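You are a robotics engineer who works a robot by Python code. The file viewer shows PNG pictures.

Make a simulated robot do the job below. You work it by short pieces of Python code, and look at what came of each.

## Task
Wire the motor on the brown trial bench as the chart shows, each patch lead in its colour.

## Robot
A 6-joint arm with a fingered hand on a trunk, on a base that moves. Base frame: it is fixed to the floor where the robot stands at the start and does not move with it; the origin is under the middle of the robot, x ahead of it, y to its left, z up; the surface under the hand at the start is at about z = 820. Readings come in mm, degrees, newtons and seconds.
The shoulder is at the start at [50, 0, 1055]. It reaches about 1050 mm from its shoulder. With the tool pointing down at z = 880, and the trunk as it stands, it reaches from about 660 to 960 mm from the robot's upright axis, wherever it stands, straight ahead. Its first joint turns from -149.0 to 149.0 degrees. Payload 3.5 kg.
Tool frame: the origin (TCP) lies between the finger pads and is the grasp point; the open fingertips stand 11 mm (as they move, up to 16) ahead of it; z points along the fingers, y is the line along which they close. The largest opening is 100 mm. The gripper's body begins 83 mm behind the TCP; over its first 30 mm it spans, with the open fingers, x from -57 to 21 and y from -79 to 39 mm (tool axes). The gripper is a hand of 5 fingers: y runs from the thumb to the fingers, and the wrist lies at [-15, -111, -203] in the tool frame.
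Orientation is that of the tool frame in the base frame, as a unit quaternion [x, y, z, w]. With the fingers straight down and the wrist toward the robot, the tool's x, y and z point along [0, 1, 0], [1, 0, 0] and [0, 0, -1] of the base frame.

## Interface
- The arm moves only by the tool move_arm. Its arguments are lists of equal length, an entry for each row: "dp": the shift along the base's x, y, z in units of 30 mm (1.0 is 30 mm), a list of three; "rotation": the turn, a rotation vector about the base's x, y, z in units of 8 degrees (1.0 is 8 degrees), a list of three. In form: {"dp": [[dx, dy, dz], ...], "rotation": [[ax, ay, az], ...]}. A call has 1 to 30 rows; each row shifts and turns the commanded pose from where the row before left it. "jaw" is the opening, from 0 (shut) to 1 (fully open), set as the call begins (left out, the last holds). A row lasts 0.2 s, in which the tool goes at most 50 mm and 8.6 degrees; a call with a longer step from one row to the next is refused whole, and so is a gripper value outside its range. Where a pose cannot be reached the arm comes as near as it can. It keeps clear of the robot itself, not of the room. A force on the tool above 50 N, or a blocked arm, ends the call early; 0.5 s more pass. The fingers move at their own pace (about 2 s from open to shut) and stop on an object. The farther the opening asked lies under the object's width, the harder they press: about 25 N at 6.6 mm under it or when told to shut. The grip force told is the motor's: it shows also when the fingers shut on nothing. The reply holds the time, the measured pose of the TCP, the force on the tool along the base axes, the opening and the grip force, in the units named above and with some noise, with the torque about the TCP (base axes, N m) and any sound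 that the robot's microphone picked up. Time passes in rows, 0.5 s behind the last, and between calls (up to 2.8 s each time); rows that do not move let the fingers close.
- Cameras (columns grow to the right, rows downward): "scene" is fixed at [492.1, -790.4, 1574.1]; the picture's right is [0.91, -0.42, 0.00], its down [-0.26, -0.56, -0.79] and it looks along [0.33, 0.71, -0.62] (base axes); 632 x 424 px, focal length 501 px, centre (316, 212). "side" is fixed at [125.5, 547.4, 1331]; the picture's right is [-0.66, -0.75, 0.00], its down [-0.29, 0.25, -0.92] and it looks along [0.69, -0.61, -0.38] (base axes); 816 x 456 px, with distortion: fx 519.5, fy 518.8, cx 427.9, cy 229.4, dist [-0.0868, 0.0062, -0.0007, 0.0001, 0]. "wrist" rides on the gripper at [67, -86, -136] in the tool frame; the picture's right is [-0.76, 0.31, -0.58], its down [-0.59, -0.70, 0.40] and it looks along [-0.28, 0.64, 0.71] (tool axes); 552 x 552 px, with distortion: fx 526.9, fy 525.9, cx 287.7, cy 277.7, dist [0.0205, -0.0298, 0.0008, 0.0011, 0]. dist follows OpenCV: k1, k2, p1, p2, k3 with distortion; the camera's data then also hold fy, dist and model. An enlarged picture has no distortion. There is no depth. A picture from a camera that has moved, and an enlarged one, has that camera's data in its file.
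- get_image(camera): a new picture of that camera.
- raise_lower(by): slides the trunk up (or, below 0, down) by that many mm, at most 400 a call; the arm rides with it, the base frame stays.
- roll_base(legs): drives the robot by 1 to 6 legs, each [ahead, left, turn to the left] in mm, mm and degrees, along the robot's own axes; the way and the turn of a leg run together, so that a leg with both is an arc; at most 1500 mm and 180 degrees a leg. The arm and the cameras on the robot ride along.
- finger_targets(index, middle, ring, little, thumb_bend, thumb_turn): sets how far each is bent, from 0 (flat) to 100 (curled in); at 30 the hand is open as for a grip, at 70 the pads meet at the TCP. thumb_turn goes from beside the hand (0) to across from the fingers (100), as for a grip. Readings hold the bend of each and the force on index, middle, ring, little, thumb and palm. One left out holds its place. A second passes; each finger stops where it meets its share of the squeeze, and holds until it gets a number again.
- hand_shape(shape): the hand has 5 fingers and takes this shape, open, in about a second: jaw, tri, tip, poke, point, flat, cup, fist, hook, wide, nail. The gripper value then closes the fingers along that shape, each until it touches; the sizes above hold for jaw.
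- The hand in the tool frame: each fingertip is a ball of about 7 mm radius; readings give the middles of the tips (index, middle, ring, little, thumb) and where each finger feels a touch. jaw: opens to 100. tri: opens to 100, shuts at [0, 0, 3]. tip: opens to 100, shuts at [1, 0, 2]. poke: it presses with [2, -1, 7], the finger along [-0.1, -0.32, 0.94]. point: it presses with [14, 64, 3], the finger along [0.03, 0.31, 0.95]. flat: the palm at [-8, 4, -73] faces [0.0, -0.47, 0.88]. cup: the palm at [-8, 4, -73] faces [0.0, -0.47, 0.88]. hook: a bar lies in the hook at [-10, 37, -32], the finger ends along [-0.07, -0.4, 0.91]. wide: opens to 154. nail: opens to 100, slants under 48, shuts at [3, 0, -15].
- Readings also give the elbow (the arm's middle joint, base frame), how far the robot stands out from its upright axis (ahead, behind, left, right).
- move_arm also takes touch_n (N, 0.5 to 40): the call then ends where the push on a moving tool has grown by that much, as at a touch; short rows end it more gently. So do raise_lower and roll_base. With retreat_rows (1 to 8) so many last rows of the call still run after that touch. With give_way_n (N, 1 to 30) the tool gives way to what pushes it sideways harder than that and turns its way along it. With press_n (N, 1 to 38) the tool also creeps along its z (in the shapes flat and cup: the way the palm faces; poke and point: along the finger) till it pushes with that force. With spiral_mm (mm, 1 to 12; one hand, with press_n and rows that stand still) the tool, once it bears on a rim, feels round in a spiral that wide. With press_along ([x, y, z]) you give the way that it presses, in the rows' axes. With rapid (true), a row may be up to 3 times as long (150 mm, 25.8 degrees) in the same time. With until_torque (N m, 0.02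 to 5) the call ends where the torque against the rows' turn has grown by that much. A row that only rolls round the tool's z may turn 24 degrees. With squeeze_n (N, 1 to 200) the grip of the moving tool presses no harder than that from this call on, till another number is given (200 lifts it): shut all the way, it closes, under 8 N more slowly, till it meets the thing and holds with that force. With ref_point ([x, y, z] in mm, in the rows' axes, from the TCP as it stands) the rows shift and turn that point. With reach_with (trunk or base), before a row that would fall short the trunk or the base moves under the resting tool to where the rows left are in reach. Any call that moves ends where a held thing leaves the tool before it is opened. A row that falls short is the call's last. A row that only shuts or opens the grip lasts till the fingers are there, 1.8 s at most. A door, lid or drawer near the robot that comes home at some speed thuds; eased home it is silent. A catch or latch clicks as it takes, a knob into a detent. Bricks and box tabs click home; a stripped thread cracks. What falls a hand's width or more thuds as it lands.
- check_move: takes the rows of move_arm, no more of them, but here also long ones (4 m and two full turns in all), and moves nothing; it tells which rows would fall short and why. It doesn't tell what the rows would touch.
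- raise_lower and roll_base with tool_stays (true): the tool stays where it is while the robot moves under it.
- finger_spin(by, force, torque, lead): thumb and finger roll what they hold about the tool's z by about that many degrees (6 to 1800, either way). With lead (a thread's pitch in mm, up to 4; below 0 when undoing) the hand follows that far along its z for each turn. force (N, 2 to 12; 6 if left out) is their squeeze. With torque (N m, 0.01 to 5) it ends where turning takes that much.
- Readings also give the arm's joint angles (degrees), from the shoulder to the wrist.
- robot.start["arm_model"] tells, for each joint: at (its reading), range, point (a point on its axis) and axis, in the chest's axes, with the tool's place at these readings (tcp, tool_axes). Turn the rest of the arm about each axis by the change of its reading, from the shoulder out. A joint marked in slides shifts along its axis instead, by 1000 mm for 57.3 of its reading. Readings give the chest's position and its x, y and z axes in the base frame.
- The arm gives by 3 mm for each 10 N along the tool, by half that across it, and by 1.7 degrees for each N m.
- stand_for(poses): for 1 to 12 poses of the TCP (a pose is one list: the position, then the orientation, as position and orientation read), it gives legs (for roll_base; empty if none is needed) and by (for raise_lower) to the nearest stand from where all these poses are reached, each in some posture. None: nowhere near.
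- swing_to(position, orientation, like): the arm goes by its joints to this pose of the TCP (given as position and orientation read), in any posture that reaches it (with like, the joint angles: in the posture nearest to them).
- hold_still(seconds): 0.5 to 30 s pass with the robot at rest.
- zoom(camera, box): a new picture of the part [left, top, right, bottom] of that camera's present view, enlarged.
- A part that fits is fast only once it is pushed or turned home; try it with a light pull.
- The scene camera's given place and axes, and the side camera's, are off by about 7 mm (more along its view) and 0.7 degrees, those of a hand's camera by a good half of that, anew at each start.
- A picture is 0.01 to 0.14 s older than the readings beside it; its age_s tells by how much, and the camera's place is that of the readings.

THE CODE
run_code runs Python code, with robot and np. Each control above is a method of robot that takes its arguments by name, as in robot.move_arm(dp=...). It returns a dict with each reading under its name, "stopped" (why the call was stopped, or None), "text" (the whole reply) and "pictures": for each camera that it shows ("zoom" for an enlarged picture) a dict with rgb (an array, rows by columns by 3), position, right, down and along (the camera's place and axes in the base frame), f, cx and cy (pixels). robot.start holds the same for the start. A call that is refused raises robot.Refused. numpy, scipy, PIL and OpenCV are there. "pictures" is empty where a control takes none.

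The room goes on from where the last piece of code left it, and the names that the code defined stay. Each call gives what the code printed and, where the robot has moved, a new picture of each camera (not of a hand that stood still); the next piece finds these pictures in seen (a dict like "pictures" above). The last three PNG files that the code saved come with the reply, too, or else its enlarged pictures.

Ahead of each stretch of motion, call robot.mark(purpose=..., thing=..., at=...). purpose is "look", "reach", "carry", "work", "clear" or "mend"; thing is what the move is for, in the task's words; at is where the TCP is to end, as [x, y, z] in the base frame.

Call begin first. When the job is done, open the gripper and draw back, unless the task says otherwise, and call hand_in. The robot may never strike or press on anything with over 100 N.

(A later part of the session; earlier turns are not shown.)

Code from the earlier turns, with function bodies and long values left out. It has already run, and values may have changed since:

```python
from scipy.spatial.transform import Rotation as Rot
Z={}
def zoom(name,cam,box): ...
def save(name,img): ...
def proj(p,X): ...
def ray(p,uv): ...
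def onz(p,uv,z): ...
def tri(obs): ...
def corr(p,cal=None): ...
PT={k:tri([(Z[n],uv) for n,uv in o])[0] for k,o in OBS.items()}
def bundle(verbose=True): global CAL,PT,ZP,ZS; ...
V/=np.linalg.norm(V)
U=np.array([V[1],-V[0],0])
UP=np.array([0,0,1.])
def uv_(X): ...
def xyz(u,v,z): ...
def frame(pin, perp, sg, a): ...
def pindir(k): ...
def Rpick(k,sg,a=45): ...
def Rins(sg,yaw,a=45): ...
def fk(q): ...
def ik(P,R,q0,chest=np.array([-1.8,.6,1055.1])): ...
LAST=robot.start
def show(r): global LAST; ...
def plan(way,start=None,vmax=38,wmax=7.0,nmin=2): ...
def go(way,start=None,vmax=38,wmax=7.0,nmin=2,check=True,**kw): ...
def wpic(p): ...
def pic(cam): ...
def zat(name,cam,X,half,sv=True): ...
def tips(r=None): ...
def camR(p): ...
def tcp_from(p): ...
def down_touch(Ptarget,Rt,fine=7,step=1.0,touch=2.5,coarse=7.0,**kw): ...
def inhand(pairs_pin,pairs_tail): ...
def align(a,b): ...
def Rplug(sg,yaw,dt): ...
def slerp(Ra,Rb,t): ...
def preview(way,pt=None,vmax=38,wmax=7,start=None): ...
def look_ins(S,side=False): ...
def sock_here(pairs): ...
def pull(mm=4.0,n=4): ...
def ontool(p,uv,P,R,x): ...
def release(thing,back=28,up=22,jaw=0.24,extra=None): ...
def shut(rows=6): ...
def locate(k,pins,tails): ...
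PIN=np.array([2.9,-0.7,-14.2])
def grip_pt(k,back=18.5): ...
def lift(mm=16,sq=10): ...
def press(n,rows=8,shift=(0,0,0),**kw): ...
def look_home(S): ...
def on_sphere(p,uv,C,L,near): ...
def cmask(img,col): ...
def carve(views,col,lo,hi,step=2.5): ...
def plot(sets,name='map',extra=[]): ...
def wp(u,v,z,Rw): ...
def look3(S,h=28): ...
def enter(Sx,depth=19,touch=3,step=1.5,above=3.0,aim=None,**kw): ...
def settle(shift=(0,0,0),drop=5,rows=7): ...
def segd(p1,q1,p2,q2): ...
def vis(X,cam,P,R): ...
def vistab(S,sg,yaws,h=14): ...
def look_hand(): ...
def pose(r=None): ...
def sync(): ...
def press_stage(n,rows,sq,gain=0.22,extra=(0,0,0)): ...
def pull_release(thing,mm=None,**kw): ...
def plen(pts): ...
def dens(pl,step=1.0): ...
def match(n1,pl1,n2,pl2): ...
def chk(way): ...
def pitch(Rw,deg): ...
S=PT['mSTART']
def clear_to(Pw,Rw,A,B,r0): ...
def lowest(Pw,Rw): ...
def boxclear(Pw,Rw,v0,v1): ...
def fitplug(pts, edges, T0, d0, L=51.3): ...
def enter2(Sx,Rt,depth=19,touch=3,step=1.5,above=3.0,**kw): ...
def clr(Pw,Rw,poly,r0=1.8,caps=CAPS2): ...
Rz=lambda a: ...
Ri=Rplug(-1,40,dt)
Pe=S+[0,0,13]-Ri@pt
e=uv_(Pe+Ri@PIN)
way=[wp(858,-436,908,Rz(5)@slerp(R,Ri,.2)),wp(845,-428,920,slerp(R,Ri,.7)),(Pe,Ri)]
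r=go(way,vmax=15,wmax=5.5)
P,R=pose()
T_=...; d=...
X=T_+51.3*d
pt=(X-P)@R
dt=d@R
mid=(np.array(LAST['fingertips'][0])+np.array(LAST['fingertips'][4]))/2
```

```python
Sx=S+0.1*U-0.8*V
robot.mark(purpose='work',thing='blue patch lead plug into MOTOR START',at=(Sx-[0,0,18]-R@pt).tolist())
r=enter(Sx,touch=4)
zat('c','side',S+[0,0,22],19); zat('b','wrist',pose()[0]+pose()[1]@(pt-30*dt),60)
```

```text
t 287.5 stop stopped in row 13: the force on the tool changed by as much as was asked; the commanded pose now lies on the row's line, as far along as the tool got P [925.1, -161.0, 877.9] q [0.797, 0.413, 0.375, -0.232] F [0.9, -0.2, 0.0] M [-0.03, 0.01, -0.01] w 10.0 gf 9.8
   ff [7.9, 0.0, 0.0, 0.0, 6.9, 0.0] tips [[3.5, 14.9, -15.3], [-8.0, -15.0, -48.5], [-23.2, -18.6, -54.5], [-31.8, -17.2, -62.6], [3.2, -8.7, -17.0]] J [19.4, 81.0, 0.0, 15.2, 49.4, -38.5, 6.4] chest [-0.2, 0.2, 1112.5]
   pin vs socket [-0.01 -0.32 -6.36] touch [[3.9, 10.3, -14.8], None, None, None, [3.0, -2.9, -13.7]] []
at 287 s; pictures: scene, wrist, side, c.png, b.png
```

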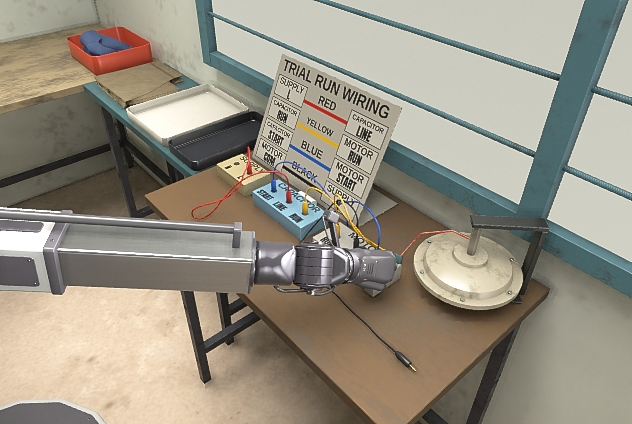

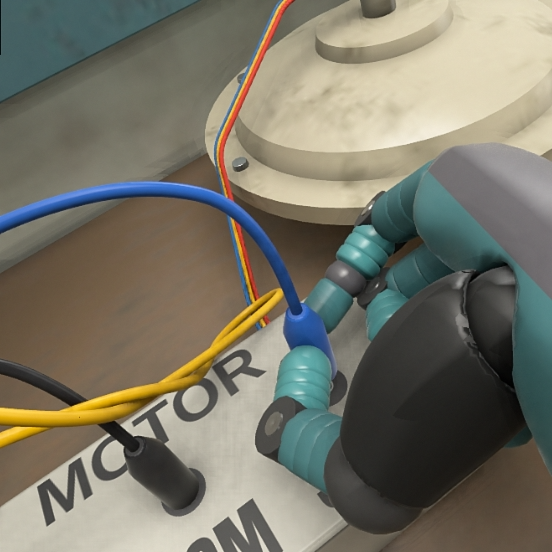

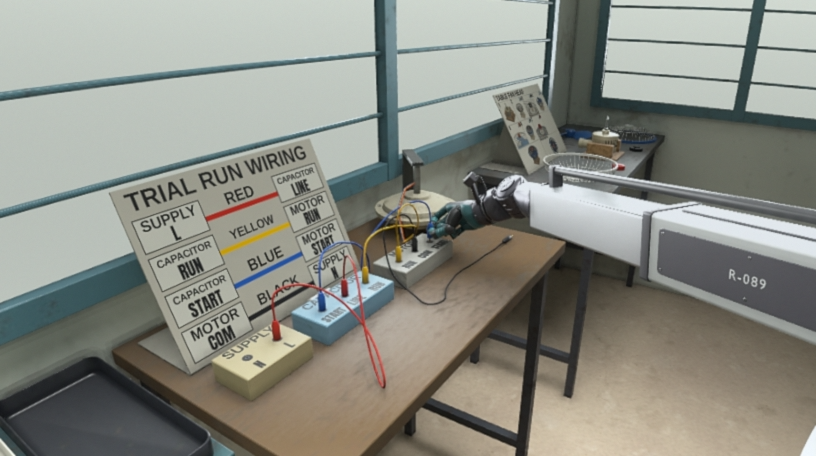

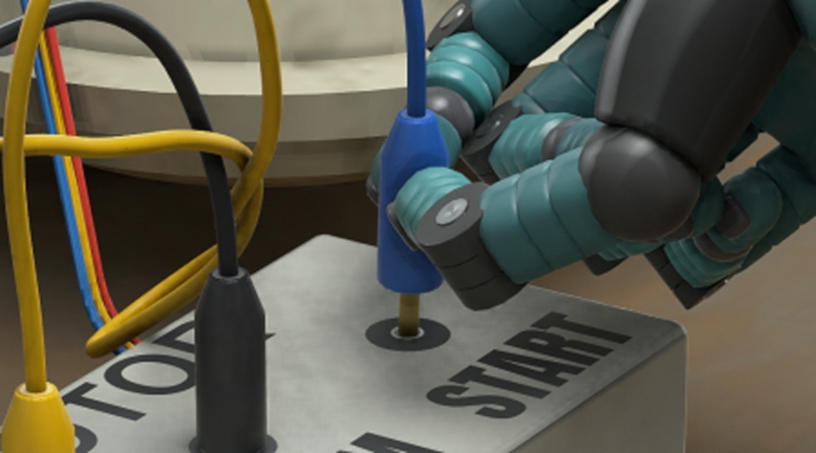

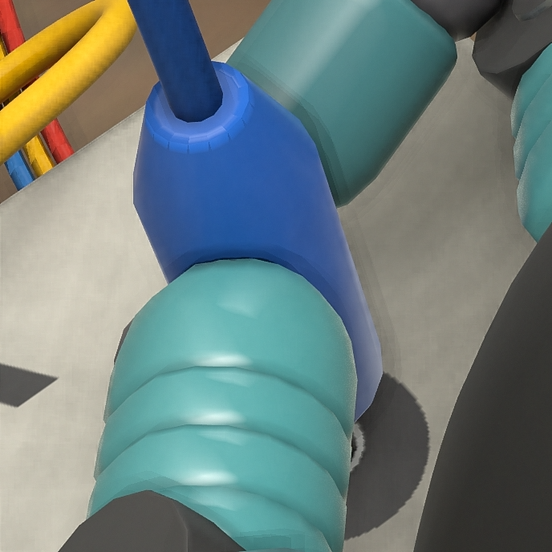

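```python
P,R=pose(); h=R[:,2]*[1,1,0]; h/=np.linalg.norm(h)
mid=(np.array(LAST['fingertips'][0])+np.array(LAST['fingertips'][4]))/2
piv=pt-dt*((pt-mid)@dt); Xp=P+R@piv
ax=np.cross(UP,h); Rn=Rot.from_rotvec(ax*np.radians(8)).as_matrix()@R; print(R[2,2],Rn[2,2])
Pn=Xp+0.7*h-0.8*UP-Rn@piv
Xpin=P+R@pt
robot.mark(purpose='work',thing='blue patch lead plug into MOTOR START',at=Pn.tolist())
r=go([(Pn,Rn)],vmax=3,wmax=2.5); print(r.get('touch'))
zat('c','side',S+[0,0,22],19); zat('b','wrist',pose()[0]+pose()[1]@(pt-30*dt),60)
```

```text
-0.6111902598110229 -0.7153954407708211
t 288.9 stop None P [924.3, -163.7, 876.4] q [0.822, 0.424, 0.323, -0.199] F [-0.1, 0.6, -0.2] M [0.03, -0.02, 0.04] w 10.5 gf 10.2
   ff [8.5, 0.0, 0.0, 0.0, 8.5, 0.0] tips [[3.5, 14.9, -15.3], [-8.0, -15.0, -48.5], [-23.2, -18.6, -54.5], [-31.8, -17.2, -62.6], [2.9, -8.9, -16.3]] J [18.2, 82.6, 0.0, 15.2, 36.9, -39.3, 12.8] chest [-0.2, 0.4, 1112.5]
   rows 6 err [-0.23 -1.75  0.44] [ 0.24 -0.14 -0.21]
[[4.0, 8.6, -15.1], None, None, None, [3.3, -3.0, -14.1]]
at 289 s; pictures: scene, wrist, side, c.png, b.png
```

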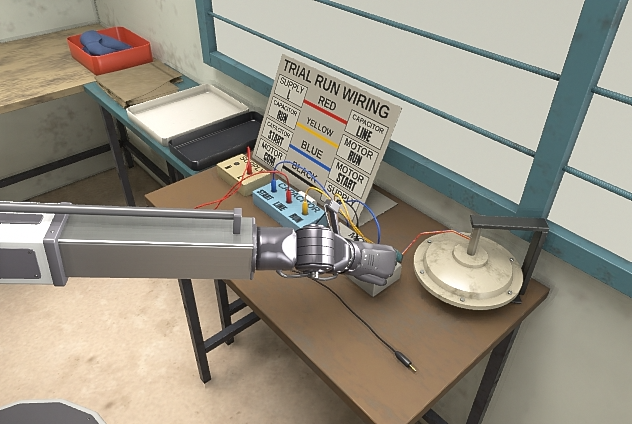

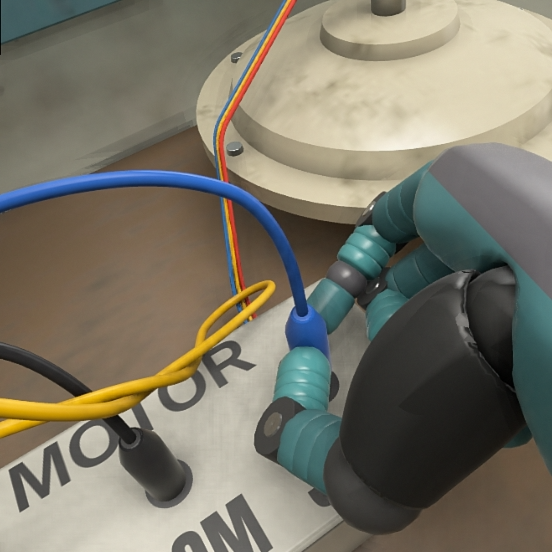

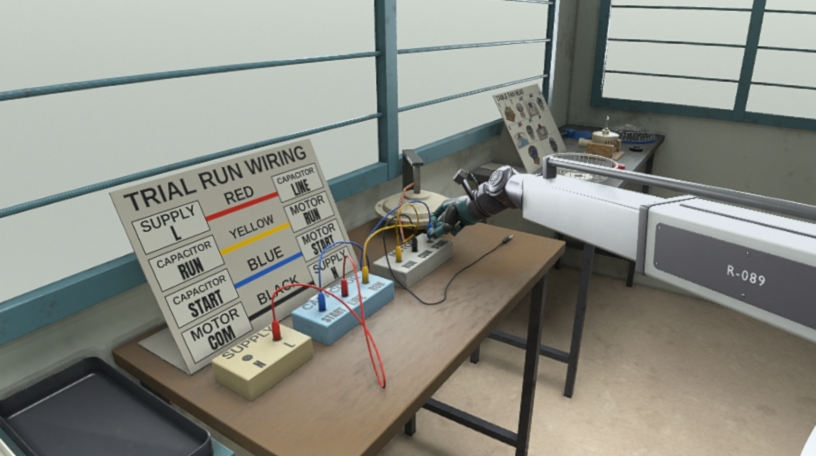

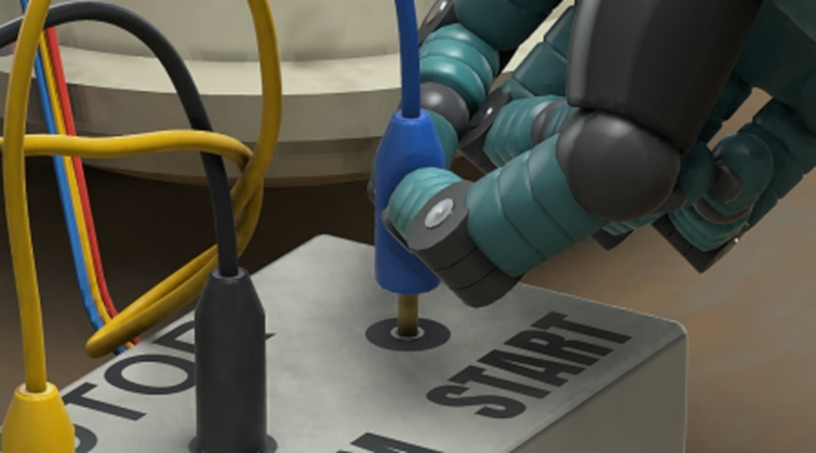

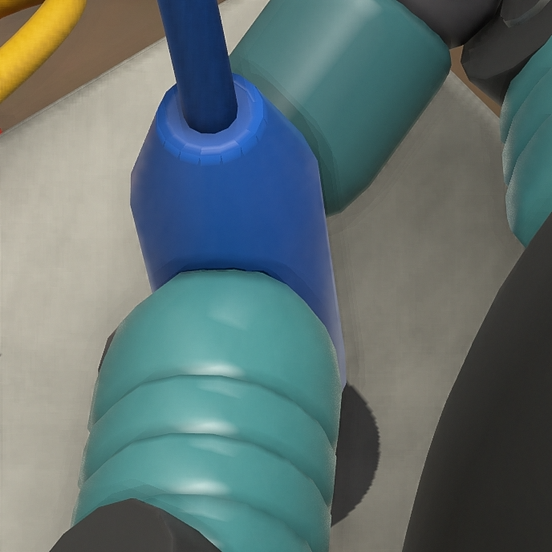

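```python
sync(); P,R=pose(); dt=(-UP)@R; pt=piv+((pt-piv)@(pt-piv))**.5*dt
r=press(11,rows=9,squeeze_n=15)
zat('c','side',S+[0,0,22],19); zat('b','wrist',pose()[0]+pose()[1]@(pt-30*dt),60)
```

```text
settled by [-0.65  1.89 -0.57]
t 291.0 stop None P [924.4, -162.7, 869.5] q [0.822, 0.425, 0.323, -0.197] F [2.6, -1.4, 9.5] M [-0.04, 0.0, 0.01] w 10.0 gf 15.1
   ff [15.0, 0.0, 0.0, 0.0, 12.8, 0.0] tips [[3.9, 12.5, -15.9], [-8.0, -15.0, -48.5], [-23.2, -18.6, -54.5], [-31.8, -17.2, -62.6], [3.8, -9.2, -16.2]] J [18.2, 82.0, 0.0, 15.3, 37.3, -38.7, 12.2] chest [-1.6, 1.1, 1113.1]
   dz -6.3 pin vs socket [  0.1   -0.49 -13.62] touch [[3.7, 9.0, -15.7], None, None, None, [3.6, -3.0, -14.8]] ['mean force: [1.19, -0.2, 5.85]']
at 291 s; pictures: scene, wrist, side, c.png, b.png
```

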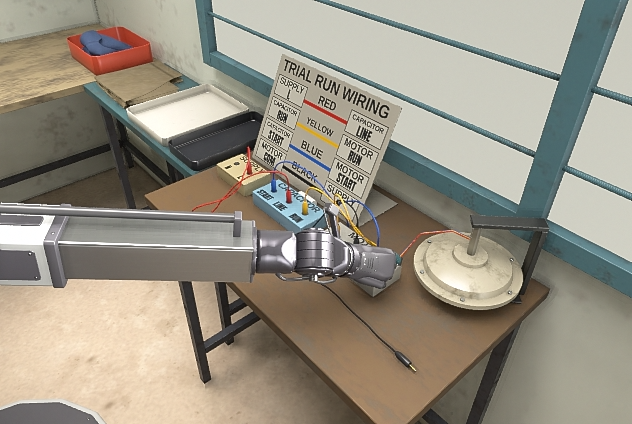

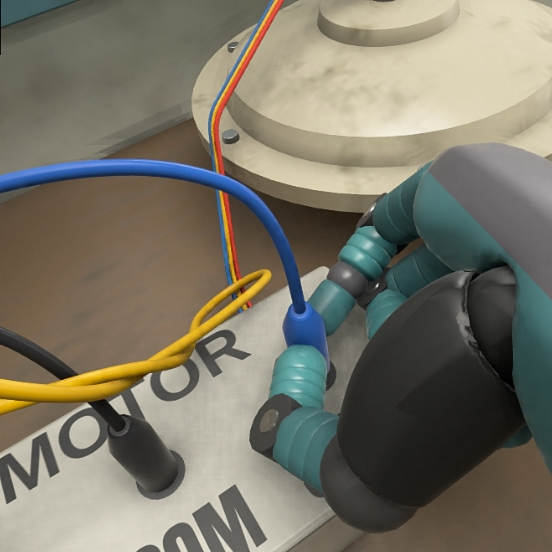

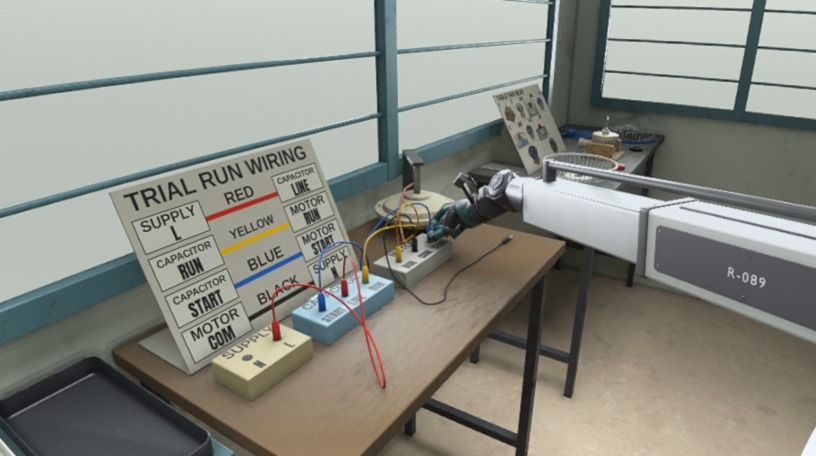

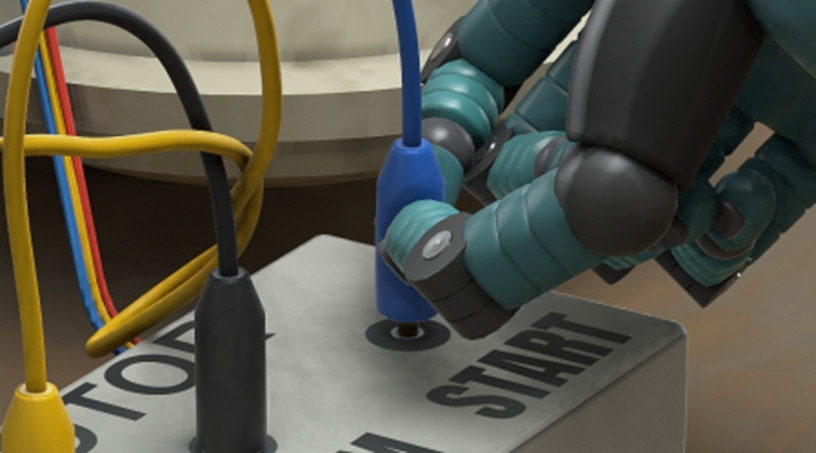

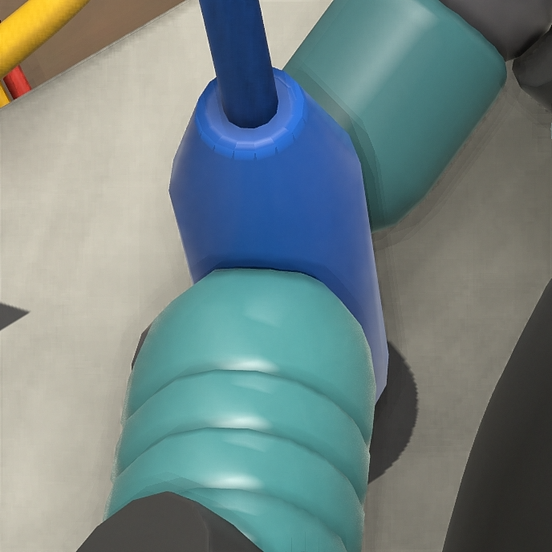

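```python
r=press(17,rows=9,shift=(0.6,-0.3,0),squeeze_n=22)
zat('c','side',S+[0,0,22],19); zat('b','wrist',pose()[0]+pose()[1]@(pt-30*dt),60)
```

```text
t 293.0 stop None P [923.6, -161.8, 861.8] q [0.823, 0.425, 0.323, -0.196] F [-0.3, 1.2, 15.5] M [-0.15, 0.04, -0.01] w 10.1 gf 21.8
   ff [21.6, 0.1, 2.4, 0.1, 22.4, 0.1] tips [[4.0, 13.3, -16.9], [-8.0, -15.0, -48.5], [-23.2, -18.6, -54.5], [-31.8, -17.2, -62.6], [4.8, -9.6, -16.0]] J [18.1, 81.5, 0.0, 15.4, 37.5, -38.3, 11.7] chest [-1.4, 1.1, 1112.7]
   dz -7.7 pin vs socket [ -0.44   0.56 -21.3 ] touch [[4.6, 9.4, -16.2], None, [-33.7, 12.8, -34.3], None, [4.2, -3.3, -13.5]] ['mean force: [0.43, 0.16, 12.42]', 'heard: snap']
at 293 s; pictures: scene, wrist, side, c.png, b.png
```

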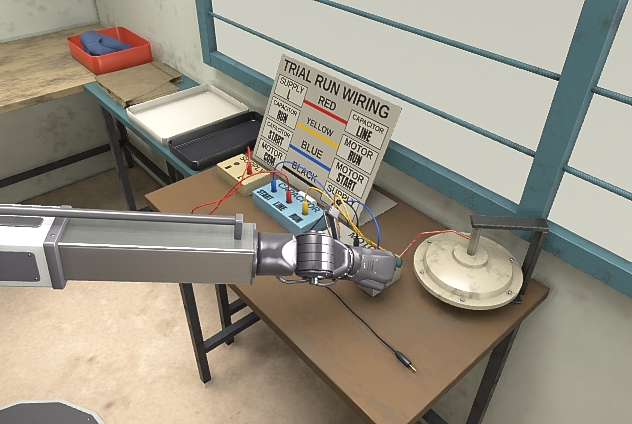

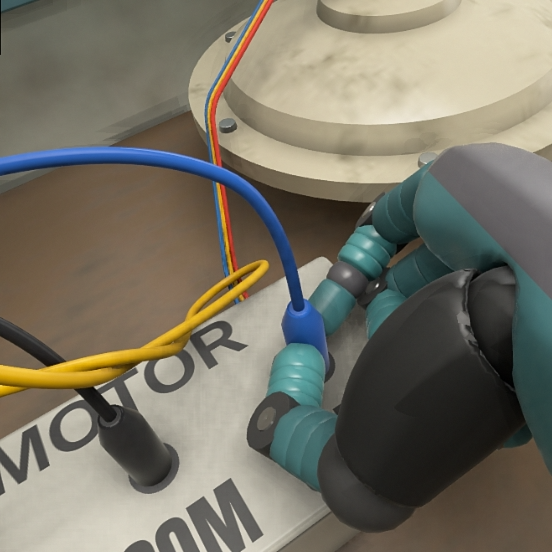

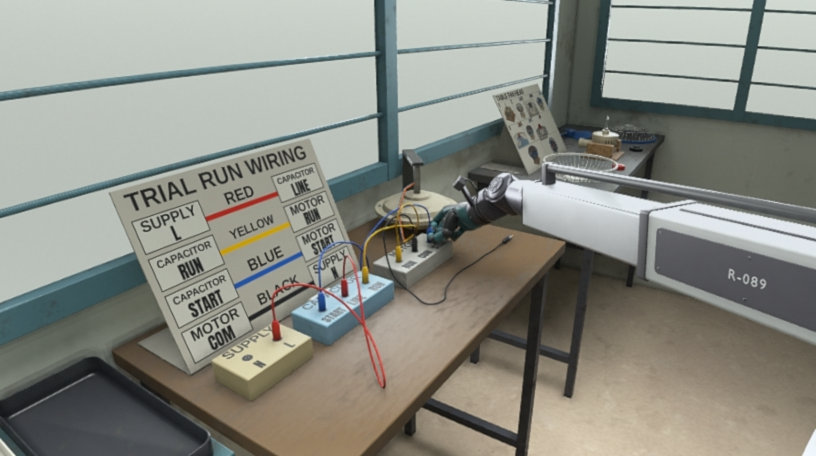

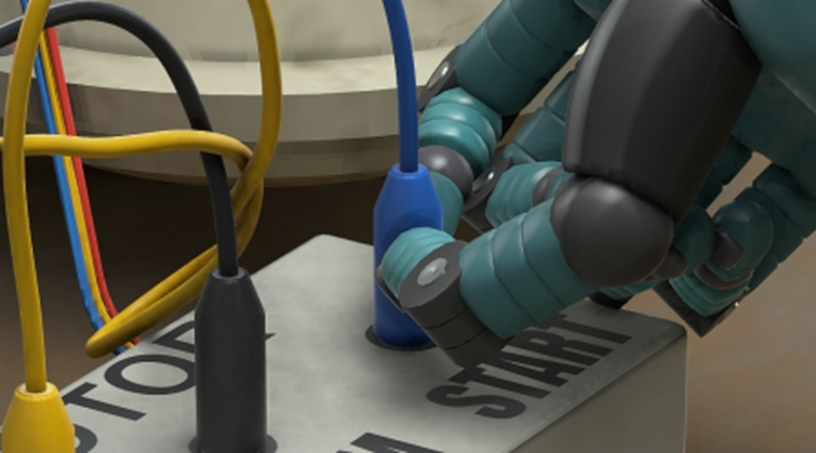

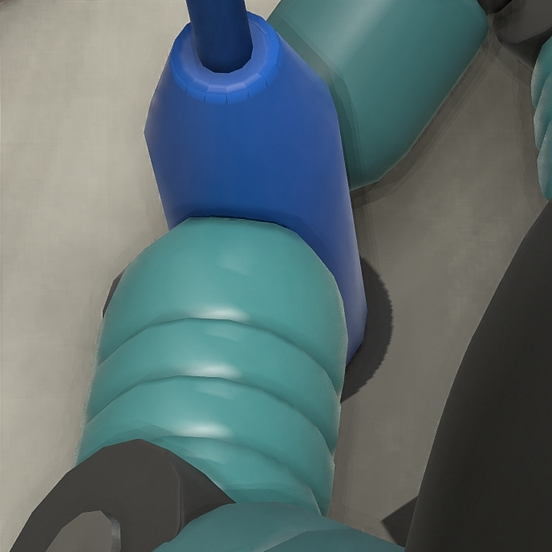

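```python
robot.mark(purpose='work',thing='light pull on the blue plug in MOTOR START',at=(pose()[0]+[0,0,3]).tolist())
ok=pull_release('blue patch lead plug in MOTOR START',mm=8.8,back=30,up=26,jaw=0.22)
C=xyz(727,-600,828)
zat('a','scene',C,20); zat('c','side',C,16); zat('b','side',xyz(840,-250,880),85)
for n in 'ac': print(n,proj(corr(Z[n]),[PT['K2p'],PT['K2t']]).round(1).tolist())
```

```text
t 294.7 stop None P [923.4, -161.9, 863.8] q [0.823, 0.424, 0.322, -0.199] F [-0.7, 1.3, 1.4] M [0.03, 0.02, -0.03] w 9.1 gf 22.2
   ff [17.3, 0.0, 0.0, 0.0, 19.7, 0.1] tips [[4.2, 12.5, -14.6], [-8.0, -15.0, -48.5], [-23.2, -18.6, -54.5], [-31.8, -17.2, -62.6], [2.9, -9.0, -16.1]] J [18.2, 81.7, 0.0, 15.4, 37.5, -38.7, 12.1] chest [-1.4, 0.1, 1111.6]
   dz 2.0 ['mean force: [-1.22, 1.63, 1.84]']
holds False [-1.22, 1.63, 1.84] 8.8
a [[444.9, 334.9], [227.4, 130.8]]
c [[487.1, 172.4], [349.4, 267.7]]
at 295 s; pictures: scene, wrist, side, a.png, c.png, b.png
```

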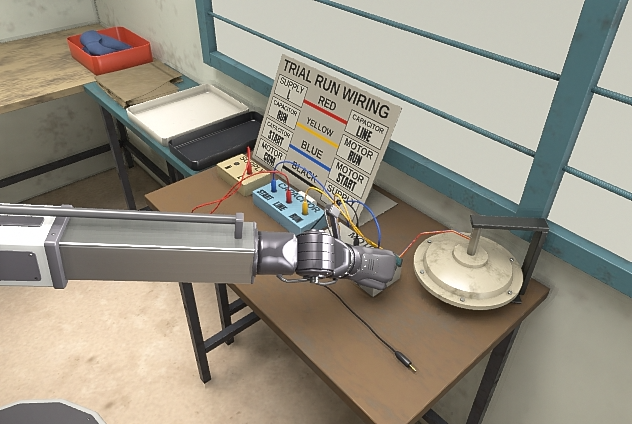

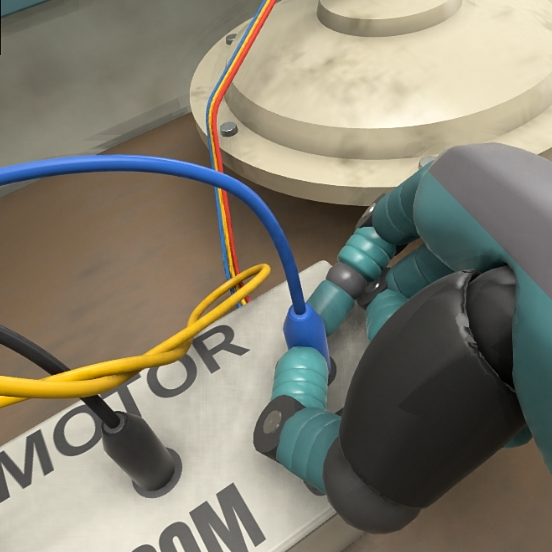

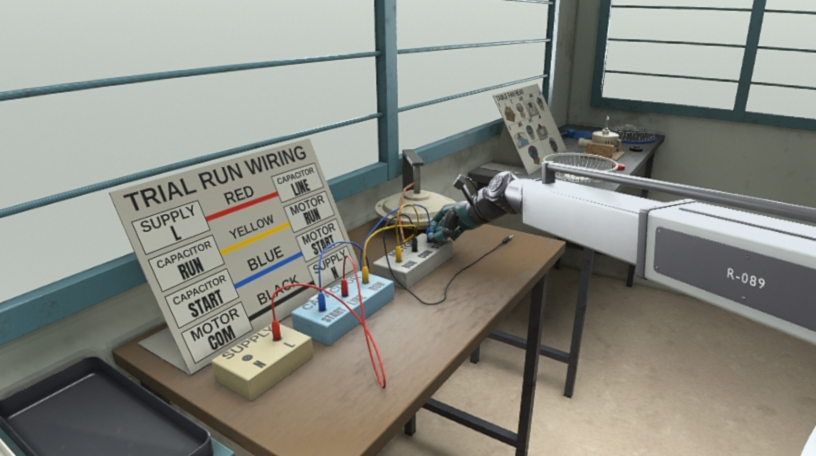

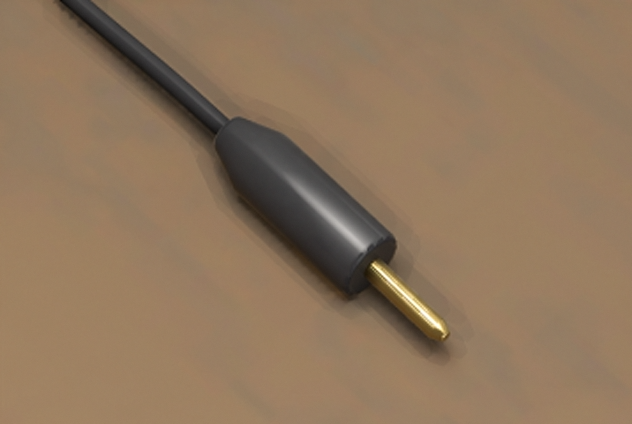

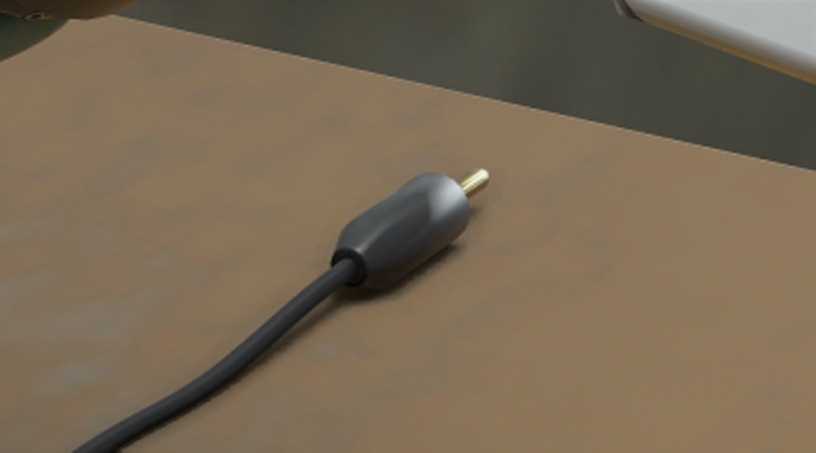

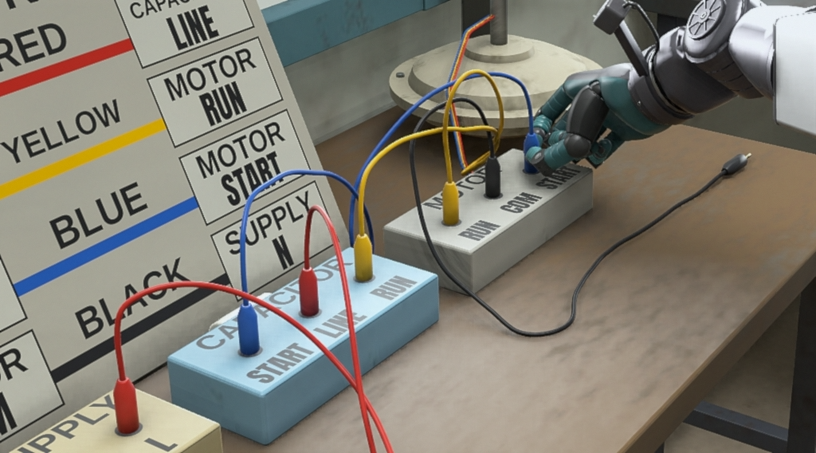

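```python
ok=pull_release('blue patch lead plug in MOTOR START',mm=3.2,back=30,up=26,jaw=0.22)
zat('c','side',S+[0,0,22],19); zat('b','wrist',S+[0,0,15],90)
```

```text
t 296.4 stop None P [926.3, -161.6, 866.6] q [0.823, 0.423, 0.323, -0.2] F [-1.5, 0.9, -3.8] M [0.11, 0.05, -0.03] w 9.1 gf 22.1
   ff [17.0, 0.0, 0.0, 0.1, 18.6, 0.0] tips [[3.0, 12.9, -15.1], [-8.0, -15.0, -48.5], [-23.2, -18.6, -54.5], [-31.8, -17.2, -62.6], [1.7, -9.6, -16.1]] J [18.1, 81.9, 0.0, 15.3, 37.4, -38.8, 12.4] chest [0.3, -0.6, 1111.2]
   dz 2.8 ['mean force: [-1.88, 0.49, -4.11]']
holds True [-1.88, 0.49, -4.11] 3.2
t 299.3 stop None P [907.5, -187.4, 892.5] q [0.823, 0.425, 0.321, -0.199] F [0.6, 0.1, -0.7] M [0.02, -0.01, 0.03] w 22.9 gf 0.1
   ff [0.1, 0.0, 0.1, 0.0, 0.0, 0.0] tips [[2.7, 19.5, -14.0], [-8.8, -11.9, -32.3], [-22.1, -16.8, -41.4], [-32.5, -16.7, -48.7], [3.3, -19.3, -15.3]] J [20.4, 83.9, 0.0, 14.7, 37.8, -41.7, 11.3] chest [0.0, -0.7, 1111.2]
at 299 s; pictures: scene, wrist, side, c.png, b.png
```

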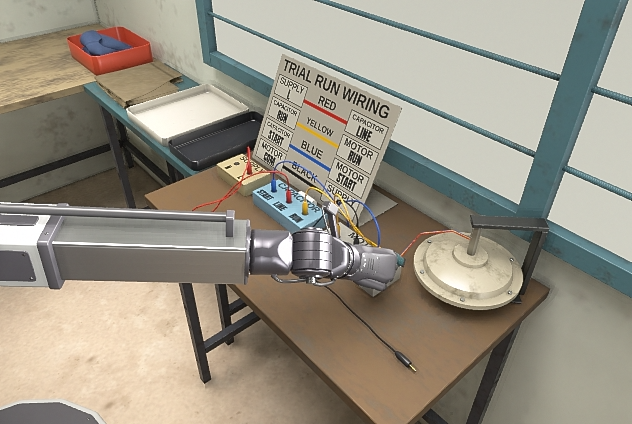

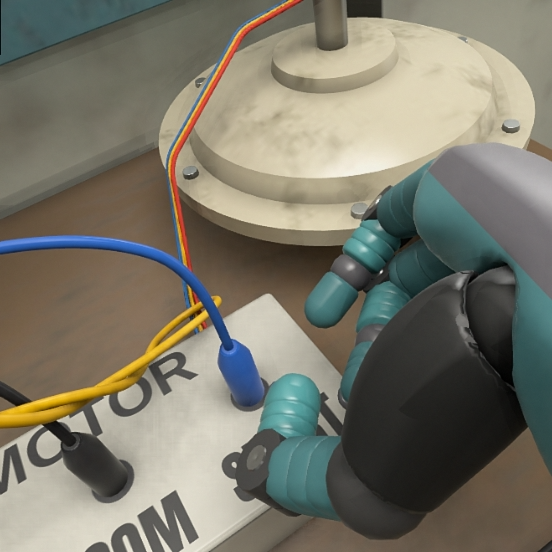

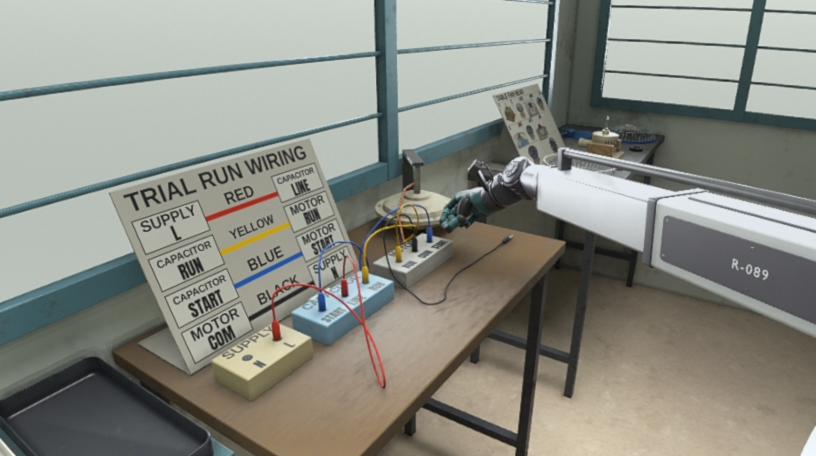

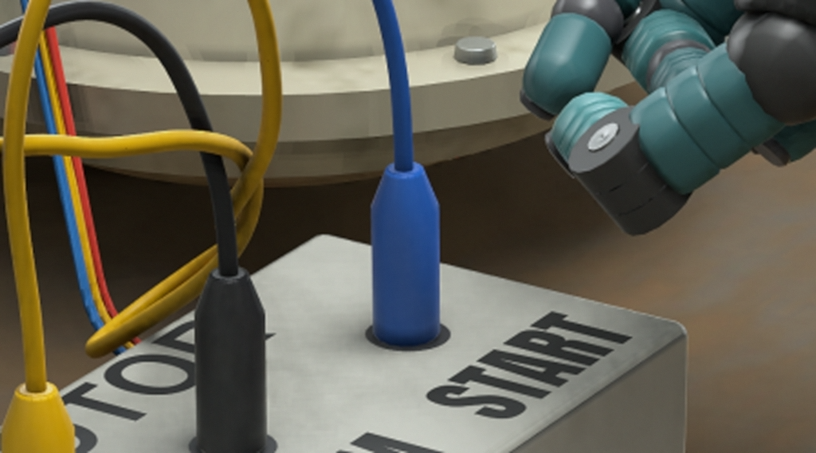

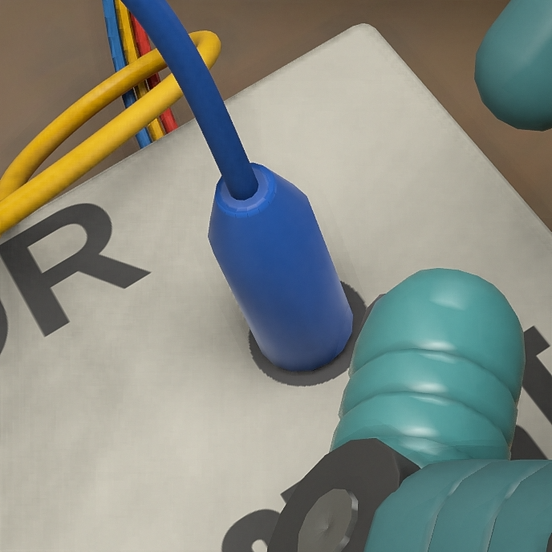

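```python
P,R=pose()
G=grip_pt('K2',17.0); Rg=Rpick('K2',-1,52); g=uv_(G); print(g,uv_(P+R@PIN),np.degrees(Rot.from_matrix(Rg@R.T).magnitude()))
Pt=xyz(g[0],g[1],839)-Rg@PIN
way=[wp(780,-490,915,slerp(R,Rg,.25)),wp(738,-565,900,slerp(R,Rg,.75)),wp(g[0]+1,g[1]+2,865,slerp(R,Rg,.98)),(Pt,Rg)]
preview(way,vmax=22,wmax=6.5)
```

```text
[ 727.22 -595.93  827.4 ] [ 812.98 -438.4   904.71] 105.50013086983815
0 pinch [ 811. -442.  906.] pin  cam [ 732. -404. 1042.] wrist [ 635. -453. 1037.] little [ 784. -505.  900.] [ 21.  84.  15.  36. -42.  11.]
2 pinch [ 796. -464.  911.] pin  cam [ 725. -410. 1046.] wrist [ 631. -465. 1056.] little [ 774. -528.  917.] [ 21.  86.  15.  30. -44.   6.]
4 pinch [ 782. -487.  915.] pin  cam [ 717. -414. 1044.] wrist [ 630. -473. 1072.] little [ 765. -550.  934.] [ 22.  87.  15.  23. -45.  -0.]
6 pinch [ 770. -507.  915.] pin  cam [ 710. -416. 1035.] wrist [ 630. -474. 1081.] little [ 760. -567.  946.] [ 22.  88.  15.  16. -44.  -6.]
8 pinch [ 758. -525.  912.] pin  cam [ 701. -418. 1020.] wrist [ 630. -472. 1082.] little [ 756. -579.  955.] [ 22.  88.  15.   9. -43. -13.]
10 pinch [ 748. -542.  908.] pin  cam [ 691. -421. 1000.] wrist [ 630. -467. 1077.] little [ 754. -587.  959.] [ 22.  87.  15.   2. -40. -18.]
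12 pinch [ 740. -558.  903.] pin  cam [ 681. -427.  976.] wrist [ 630. -462. 1066.] little [ 754. -593.  960.] [ 21.  87.  15.  -6. -37. -24.]
14 pinch [ 735. -575.  894.] pin  cam [ 670. -437.  947.] wrist [ 631. -457. 1046.] little [ 756. -597.  955.] [ 21.  85.  15. -14. -32. -28.]
16 pinch [ 729. -591.  874.] pin  cam [ 657. -450.  906.] wrist [ 629. -452. 1011.] little [ 758. -598.  936.] [ 21.  82.  15. -25. -26. -31.]
18 pinch [ 727. -596.  846.] pin  cam [ 652. -455.  871.] wrist [ 627. -451.  977.] little [ 758. -598.  907.] [ 21.  79.  15. -31. -23. -29.]
19 pinch [ 727. -596.  839.] pin  cam [ 652. -455.  863.] wrist [ 627. -451.  969.] little [ 758. -598.  900.] [ 21.  79.  15. -32. -22. -28.]
every row is in reach
at 299 s; pictures: scene, wrist, side
```

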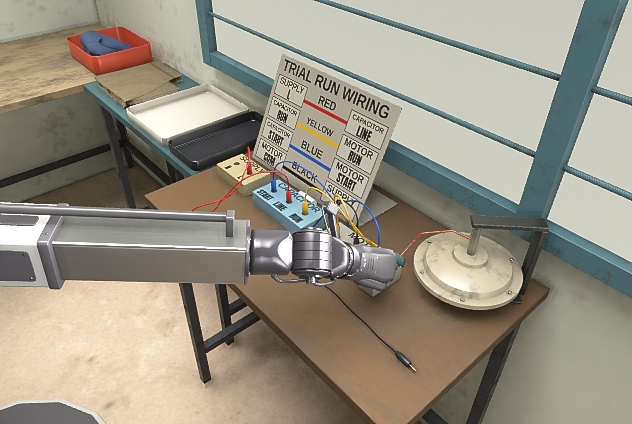

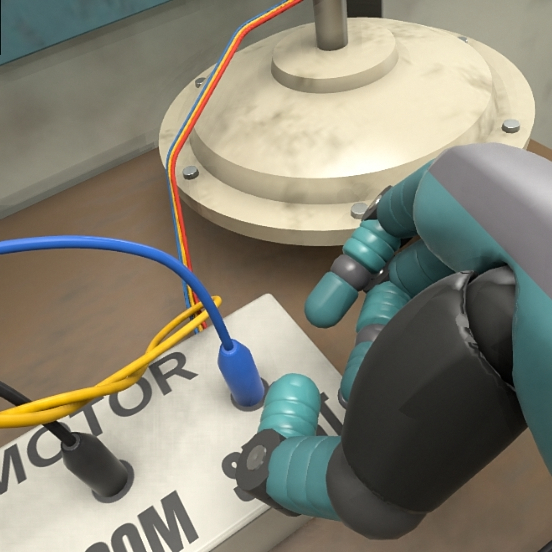

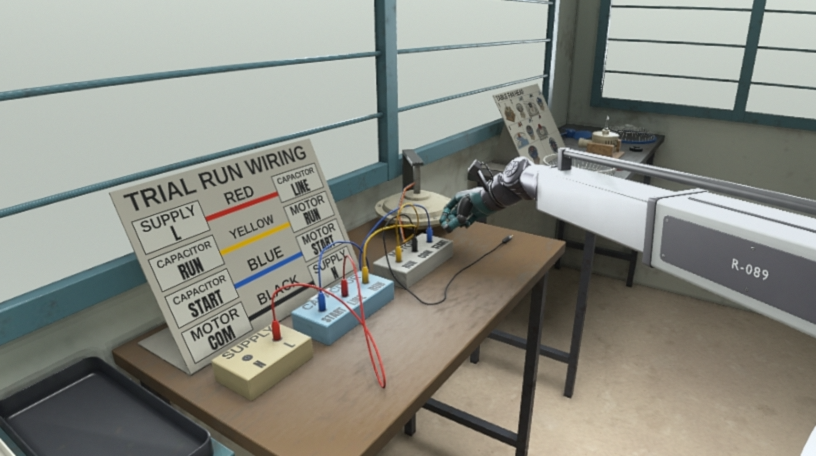

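```python
robot.mark(purpose='reach',thing='black patch lead, free plug',at=Pt.tolist())
r=go(way,vmax=22,wmax=6.5,squeeze_n=5)
sync()
zat('a','scene',G,20); zat('b','wrist',G,110); zat('c','side',G,18)
T=tips()
for n in 'abc': print(n,proj(corr(Z[n]),[PT['K2p'],PT['K2t'],G,T[0],T[4]]).round(1).tolist())
print([uv_(t) for t in T])
```

```text
t 303.8 stop None P [868.8, -380.8, 831.3] q [0.565, 0.699, -0.274, 0.341] F [0.6, -0.1, -0.8] M [0.0, 0.01, 0.03] w 22.9 gf 0.0
   ff [0.0, 0.1, 0.1, 0.1, 0.0, 0.1] tips [[2.7, 19.5, -14.0], [-8.8, -11.9, -32.3], [-22.1, -16.8, -41.4], [-32.5, -16.7, -48.7], [3.3, -19.3, -15.3]] J [20.7, 78.9, 0.0, 14.9, -32.1, -22.2, -27.8] chest [-0.1, -0.7, 1111.2]
   rows 20 err [ 0.64  0.82 -1.24] [ 0.12 -0.11 -0.06]
   settled by [-0.02 -1.86  0.86]
a [[462.9, 348.7], [245.4, 144.6], [316.1, 211.6], [409.7, 110.1], [239.6, 219.3]]
b [[288.8, 412.0], [270.2, 192.6], [276.1, 276.4], [400.0, 170.2], [313.4, 412.5]]
c [[488.2, 168.8], [364.4, 254.4], [406.5, 226.1], [313.2, 152.2], [487.8, 199.9]]
[array([ 748.19, -597.04,  837.86]), array([ 717.34, -587.53,  858.13]), array([ 712.34, -588.22,  874.2 ]), array([ 712.36, -588.9 ,  886.89]), array([ 709.58, -592.91,  838.1 ])]
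at 304 s; pictures: scene, wrist, side, a.png, b.png, c.png
```

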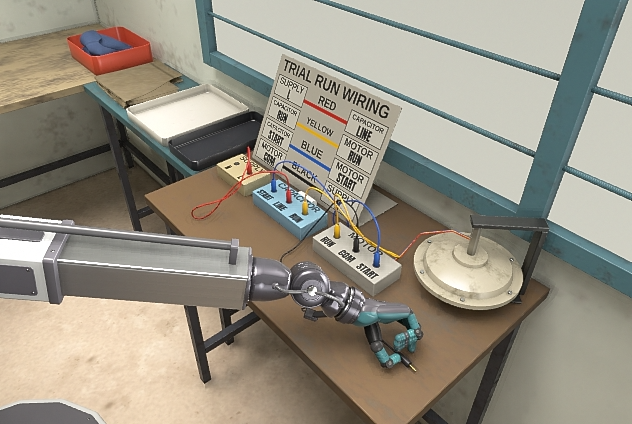

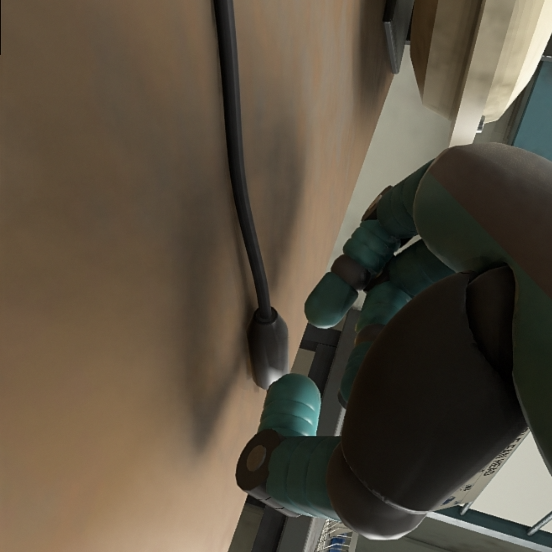

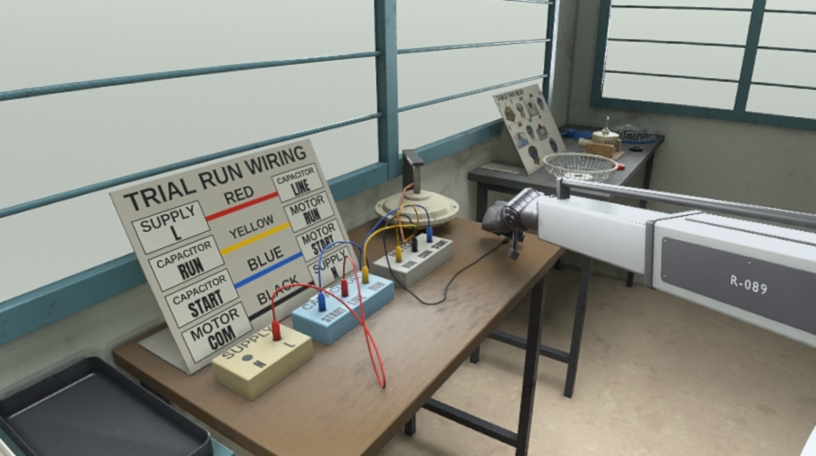

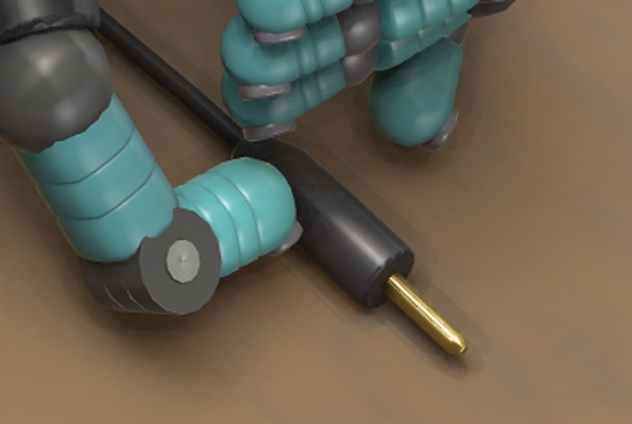

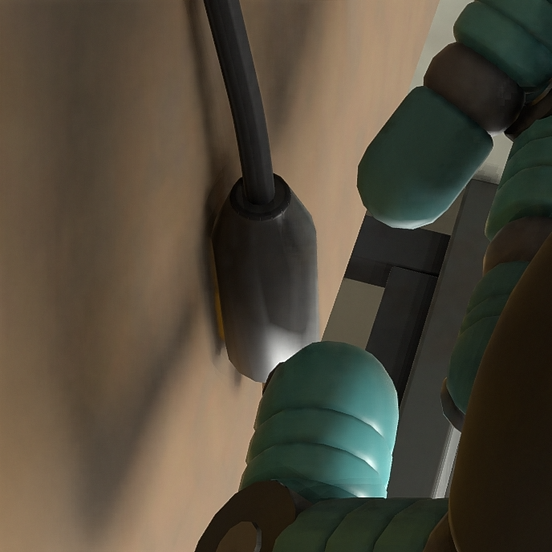

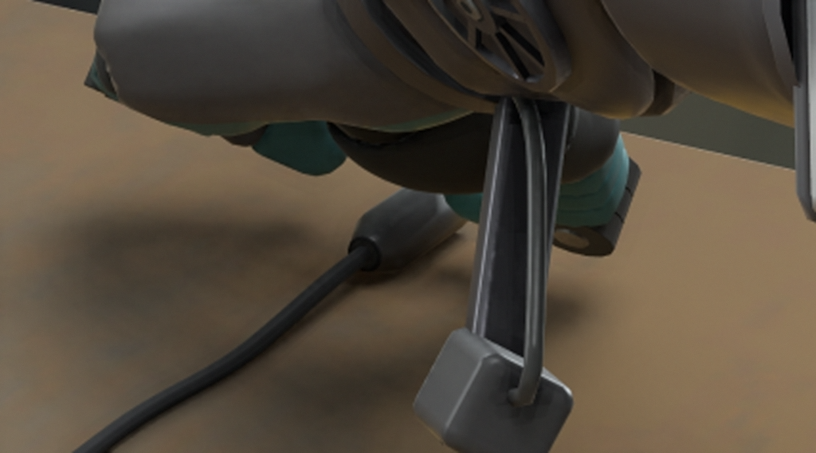

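```python
P,R=pose(); pin=P+R@PIN
sh=(G-pin); sh[2]=0; sh=sh-0.3*R[:,1]*[1,1,0]; print(uv_(sh))
robot.mark(purpose='reach',thing='black patch lead, free plug',at=(P+sh+[0,0,-10]).tolist())
r=settle(sh,drop=9)
if max(tips()[[0,4]][:,2])<831.5:
    r=shut(rows=12)
zat('a','scene',G,20); zat('b','wrist',G,110)
```

```text
[-0.63  1.21  0.  ]
t 305.3 stop None P [868.8, -379.8, 821.2] q [0.566, 0.699, -0.274, 0.341] F [0.7, 0.8, 3.2] M [0.04, -0.01, 0.0] w 22.6 gf 0.0
   ff [2.0, 0.0, 0.0, 0.0, 1.1, 0.0] tips [[2.7, 19.5, -14.0], [-8.8, -11.9, -32.3], [-22.1, -16.8, -41.4], [-32.5, -16.7, -48.7], [2.4, -18.7, -15.5]] J [20.7, 78.0, 0.0, 15.0, -33.5, -21.5, -26.2] chest [-1.1, 0.6, 1111.9]
[[5.8, 18.3, -6.0], None, None, None, [8.4, -21.3, -8.5]] [array([ 748.48, -596.11,  827.78]), array([ 710.45, -592.37,  828.83])]
t 308.0 stop None P [869.0, -379.6, 821.5] q [0.566, 0.699, -0.273, 0.341] F [0.4, -1.2, 2.7] M [0.02, -0.04, -0.05] w 8.6 gf 5.2
   ff [6.1, 0.1, 0.0, 0.0, 4.4, 0.1] tips [[4.2, 12.2, -15.9], [-9.0, -16.3, -46.4], [-22.5, -19.2, -52.7], [-32.0, -17.7, -60.2], [2.8, -11.9, -15.6]] J [20.7, 78.0, 0.0, 15.0, -33.4, -21.5, -26.3] chest [-1.1, 0.6, 1111.8]
[[5.2, 7.8, -13.2], None, None, None, [3.5, -6.2, -13.9]] [array([ 741.6 , -593.03,  828.08]), array([ 717.48, -592.41,  828.89])]
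at 308 s; pictures: scene, wrist, side, a.png, b.png
```

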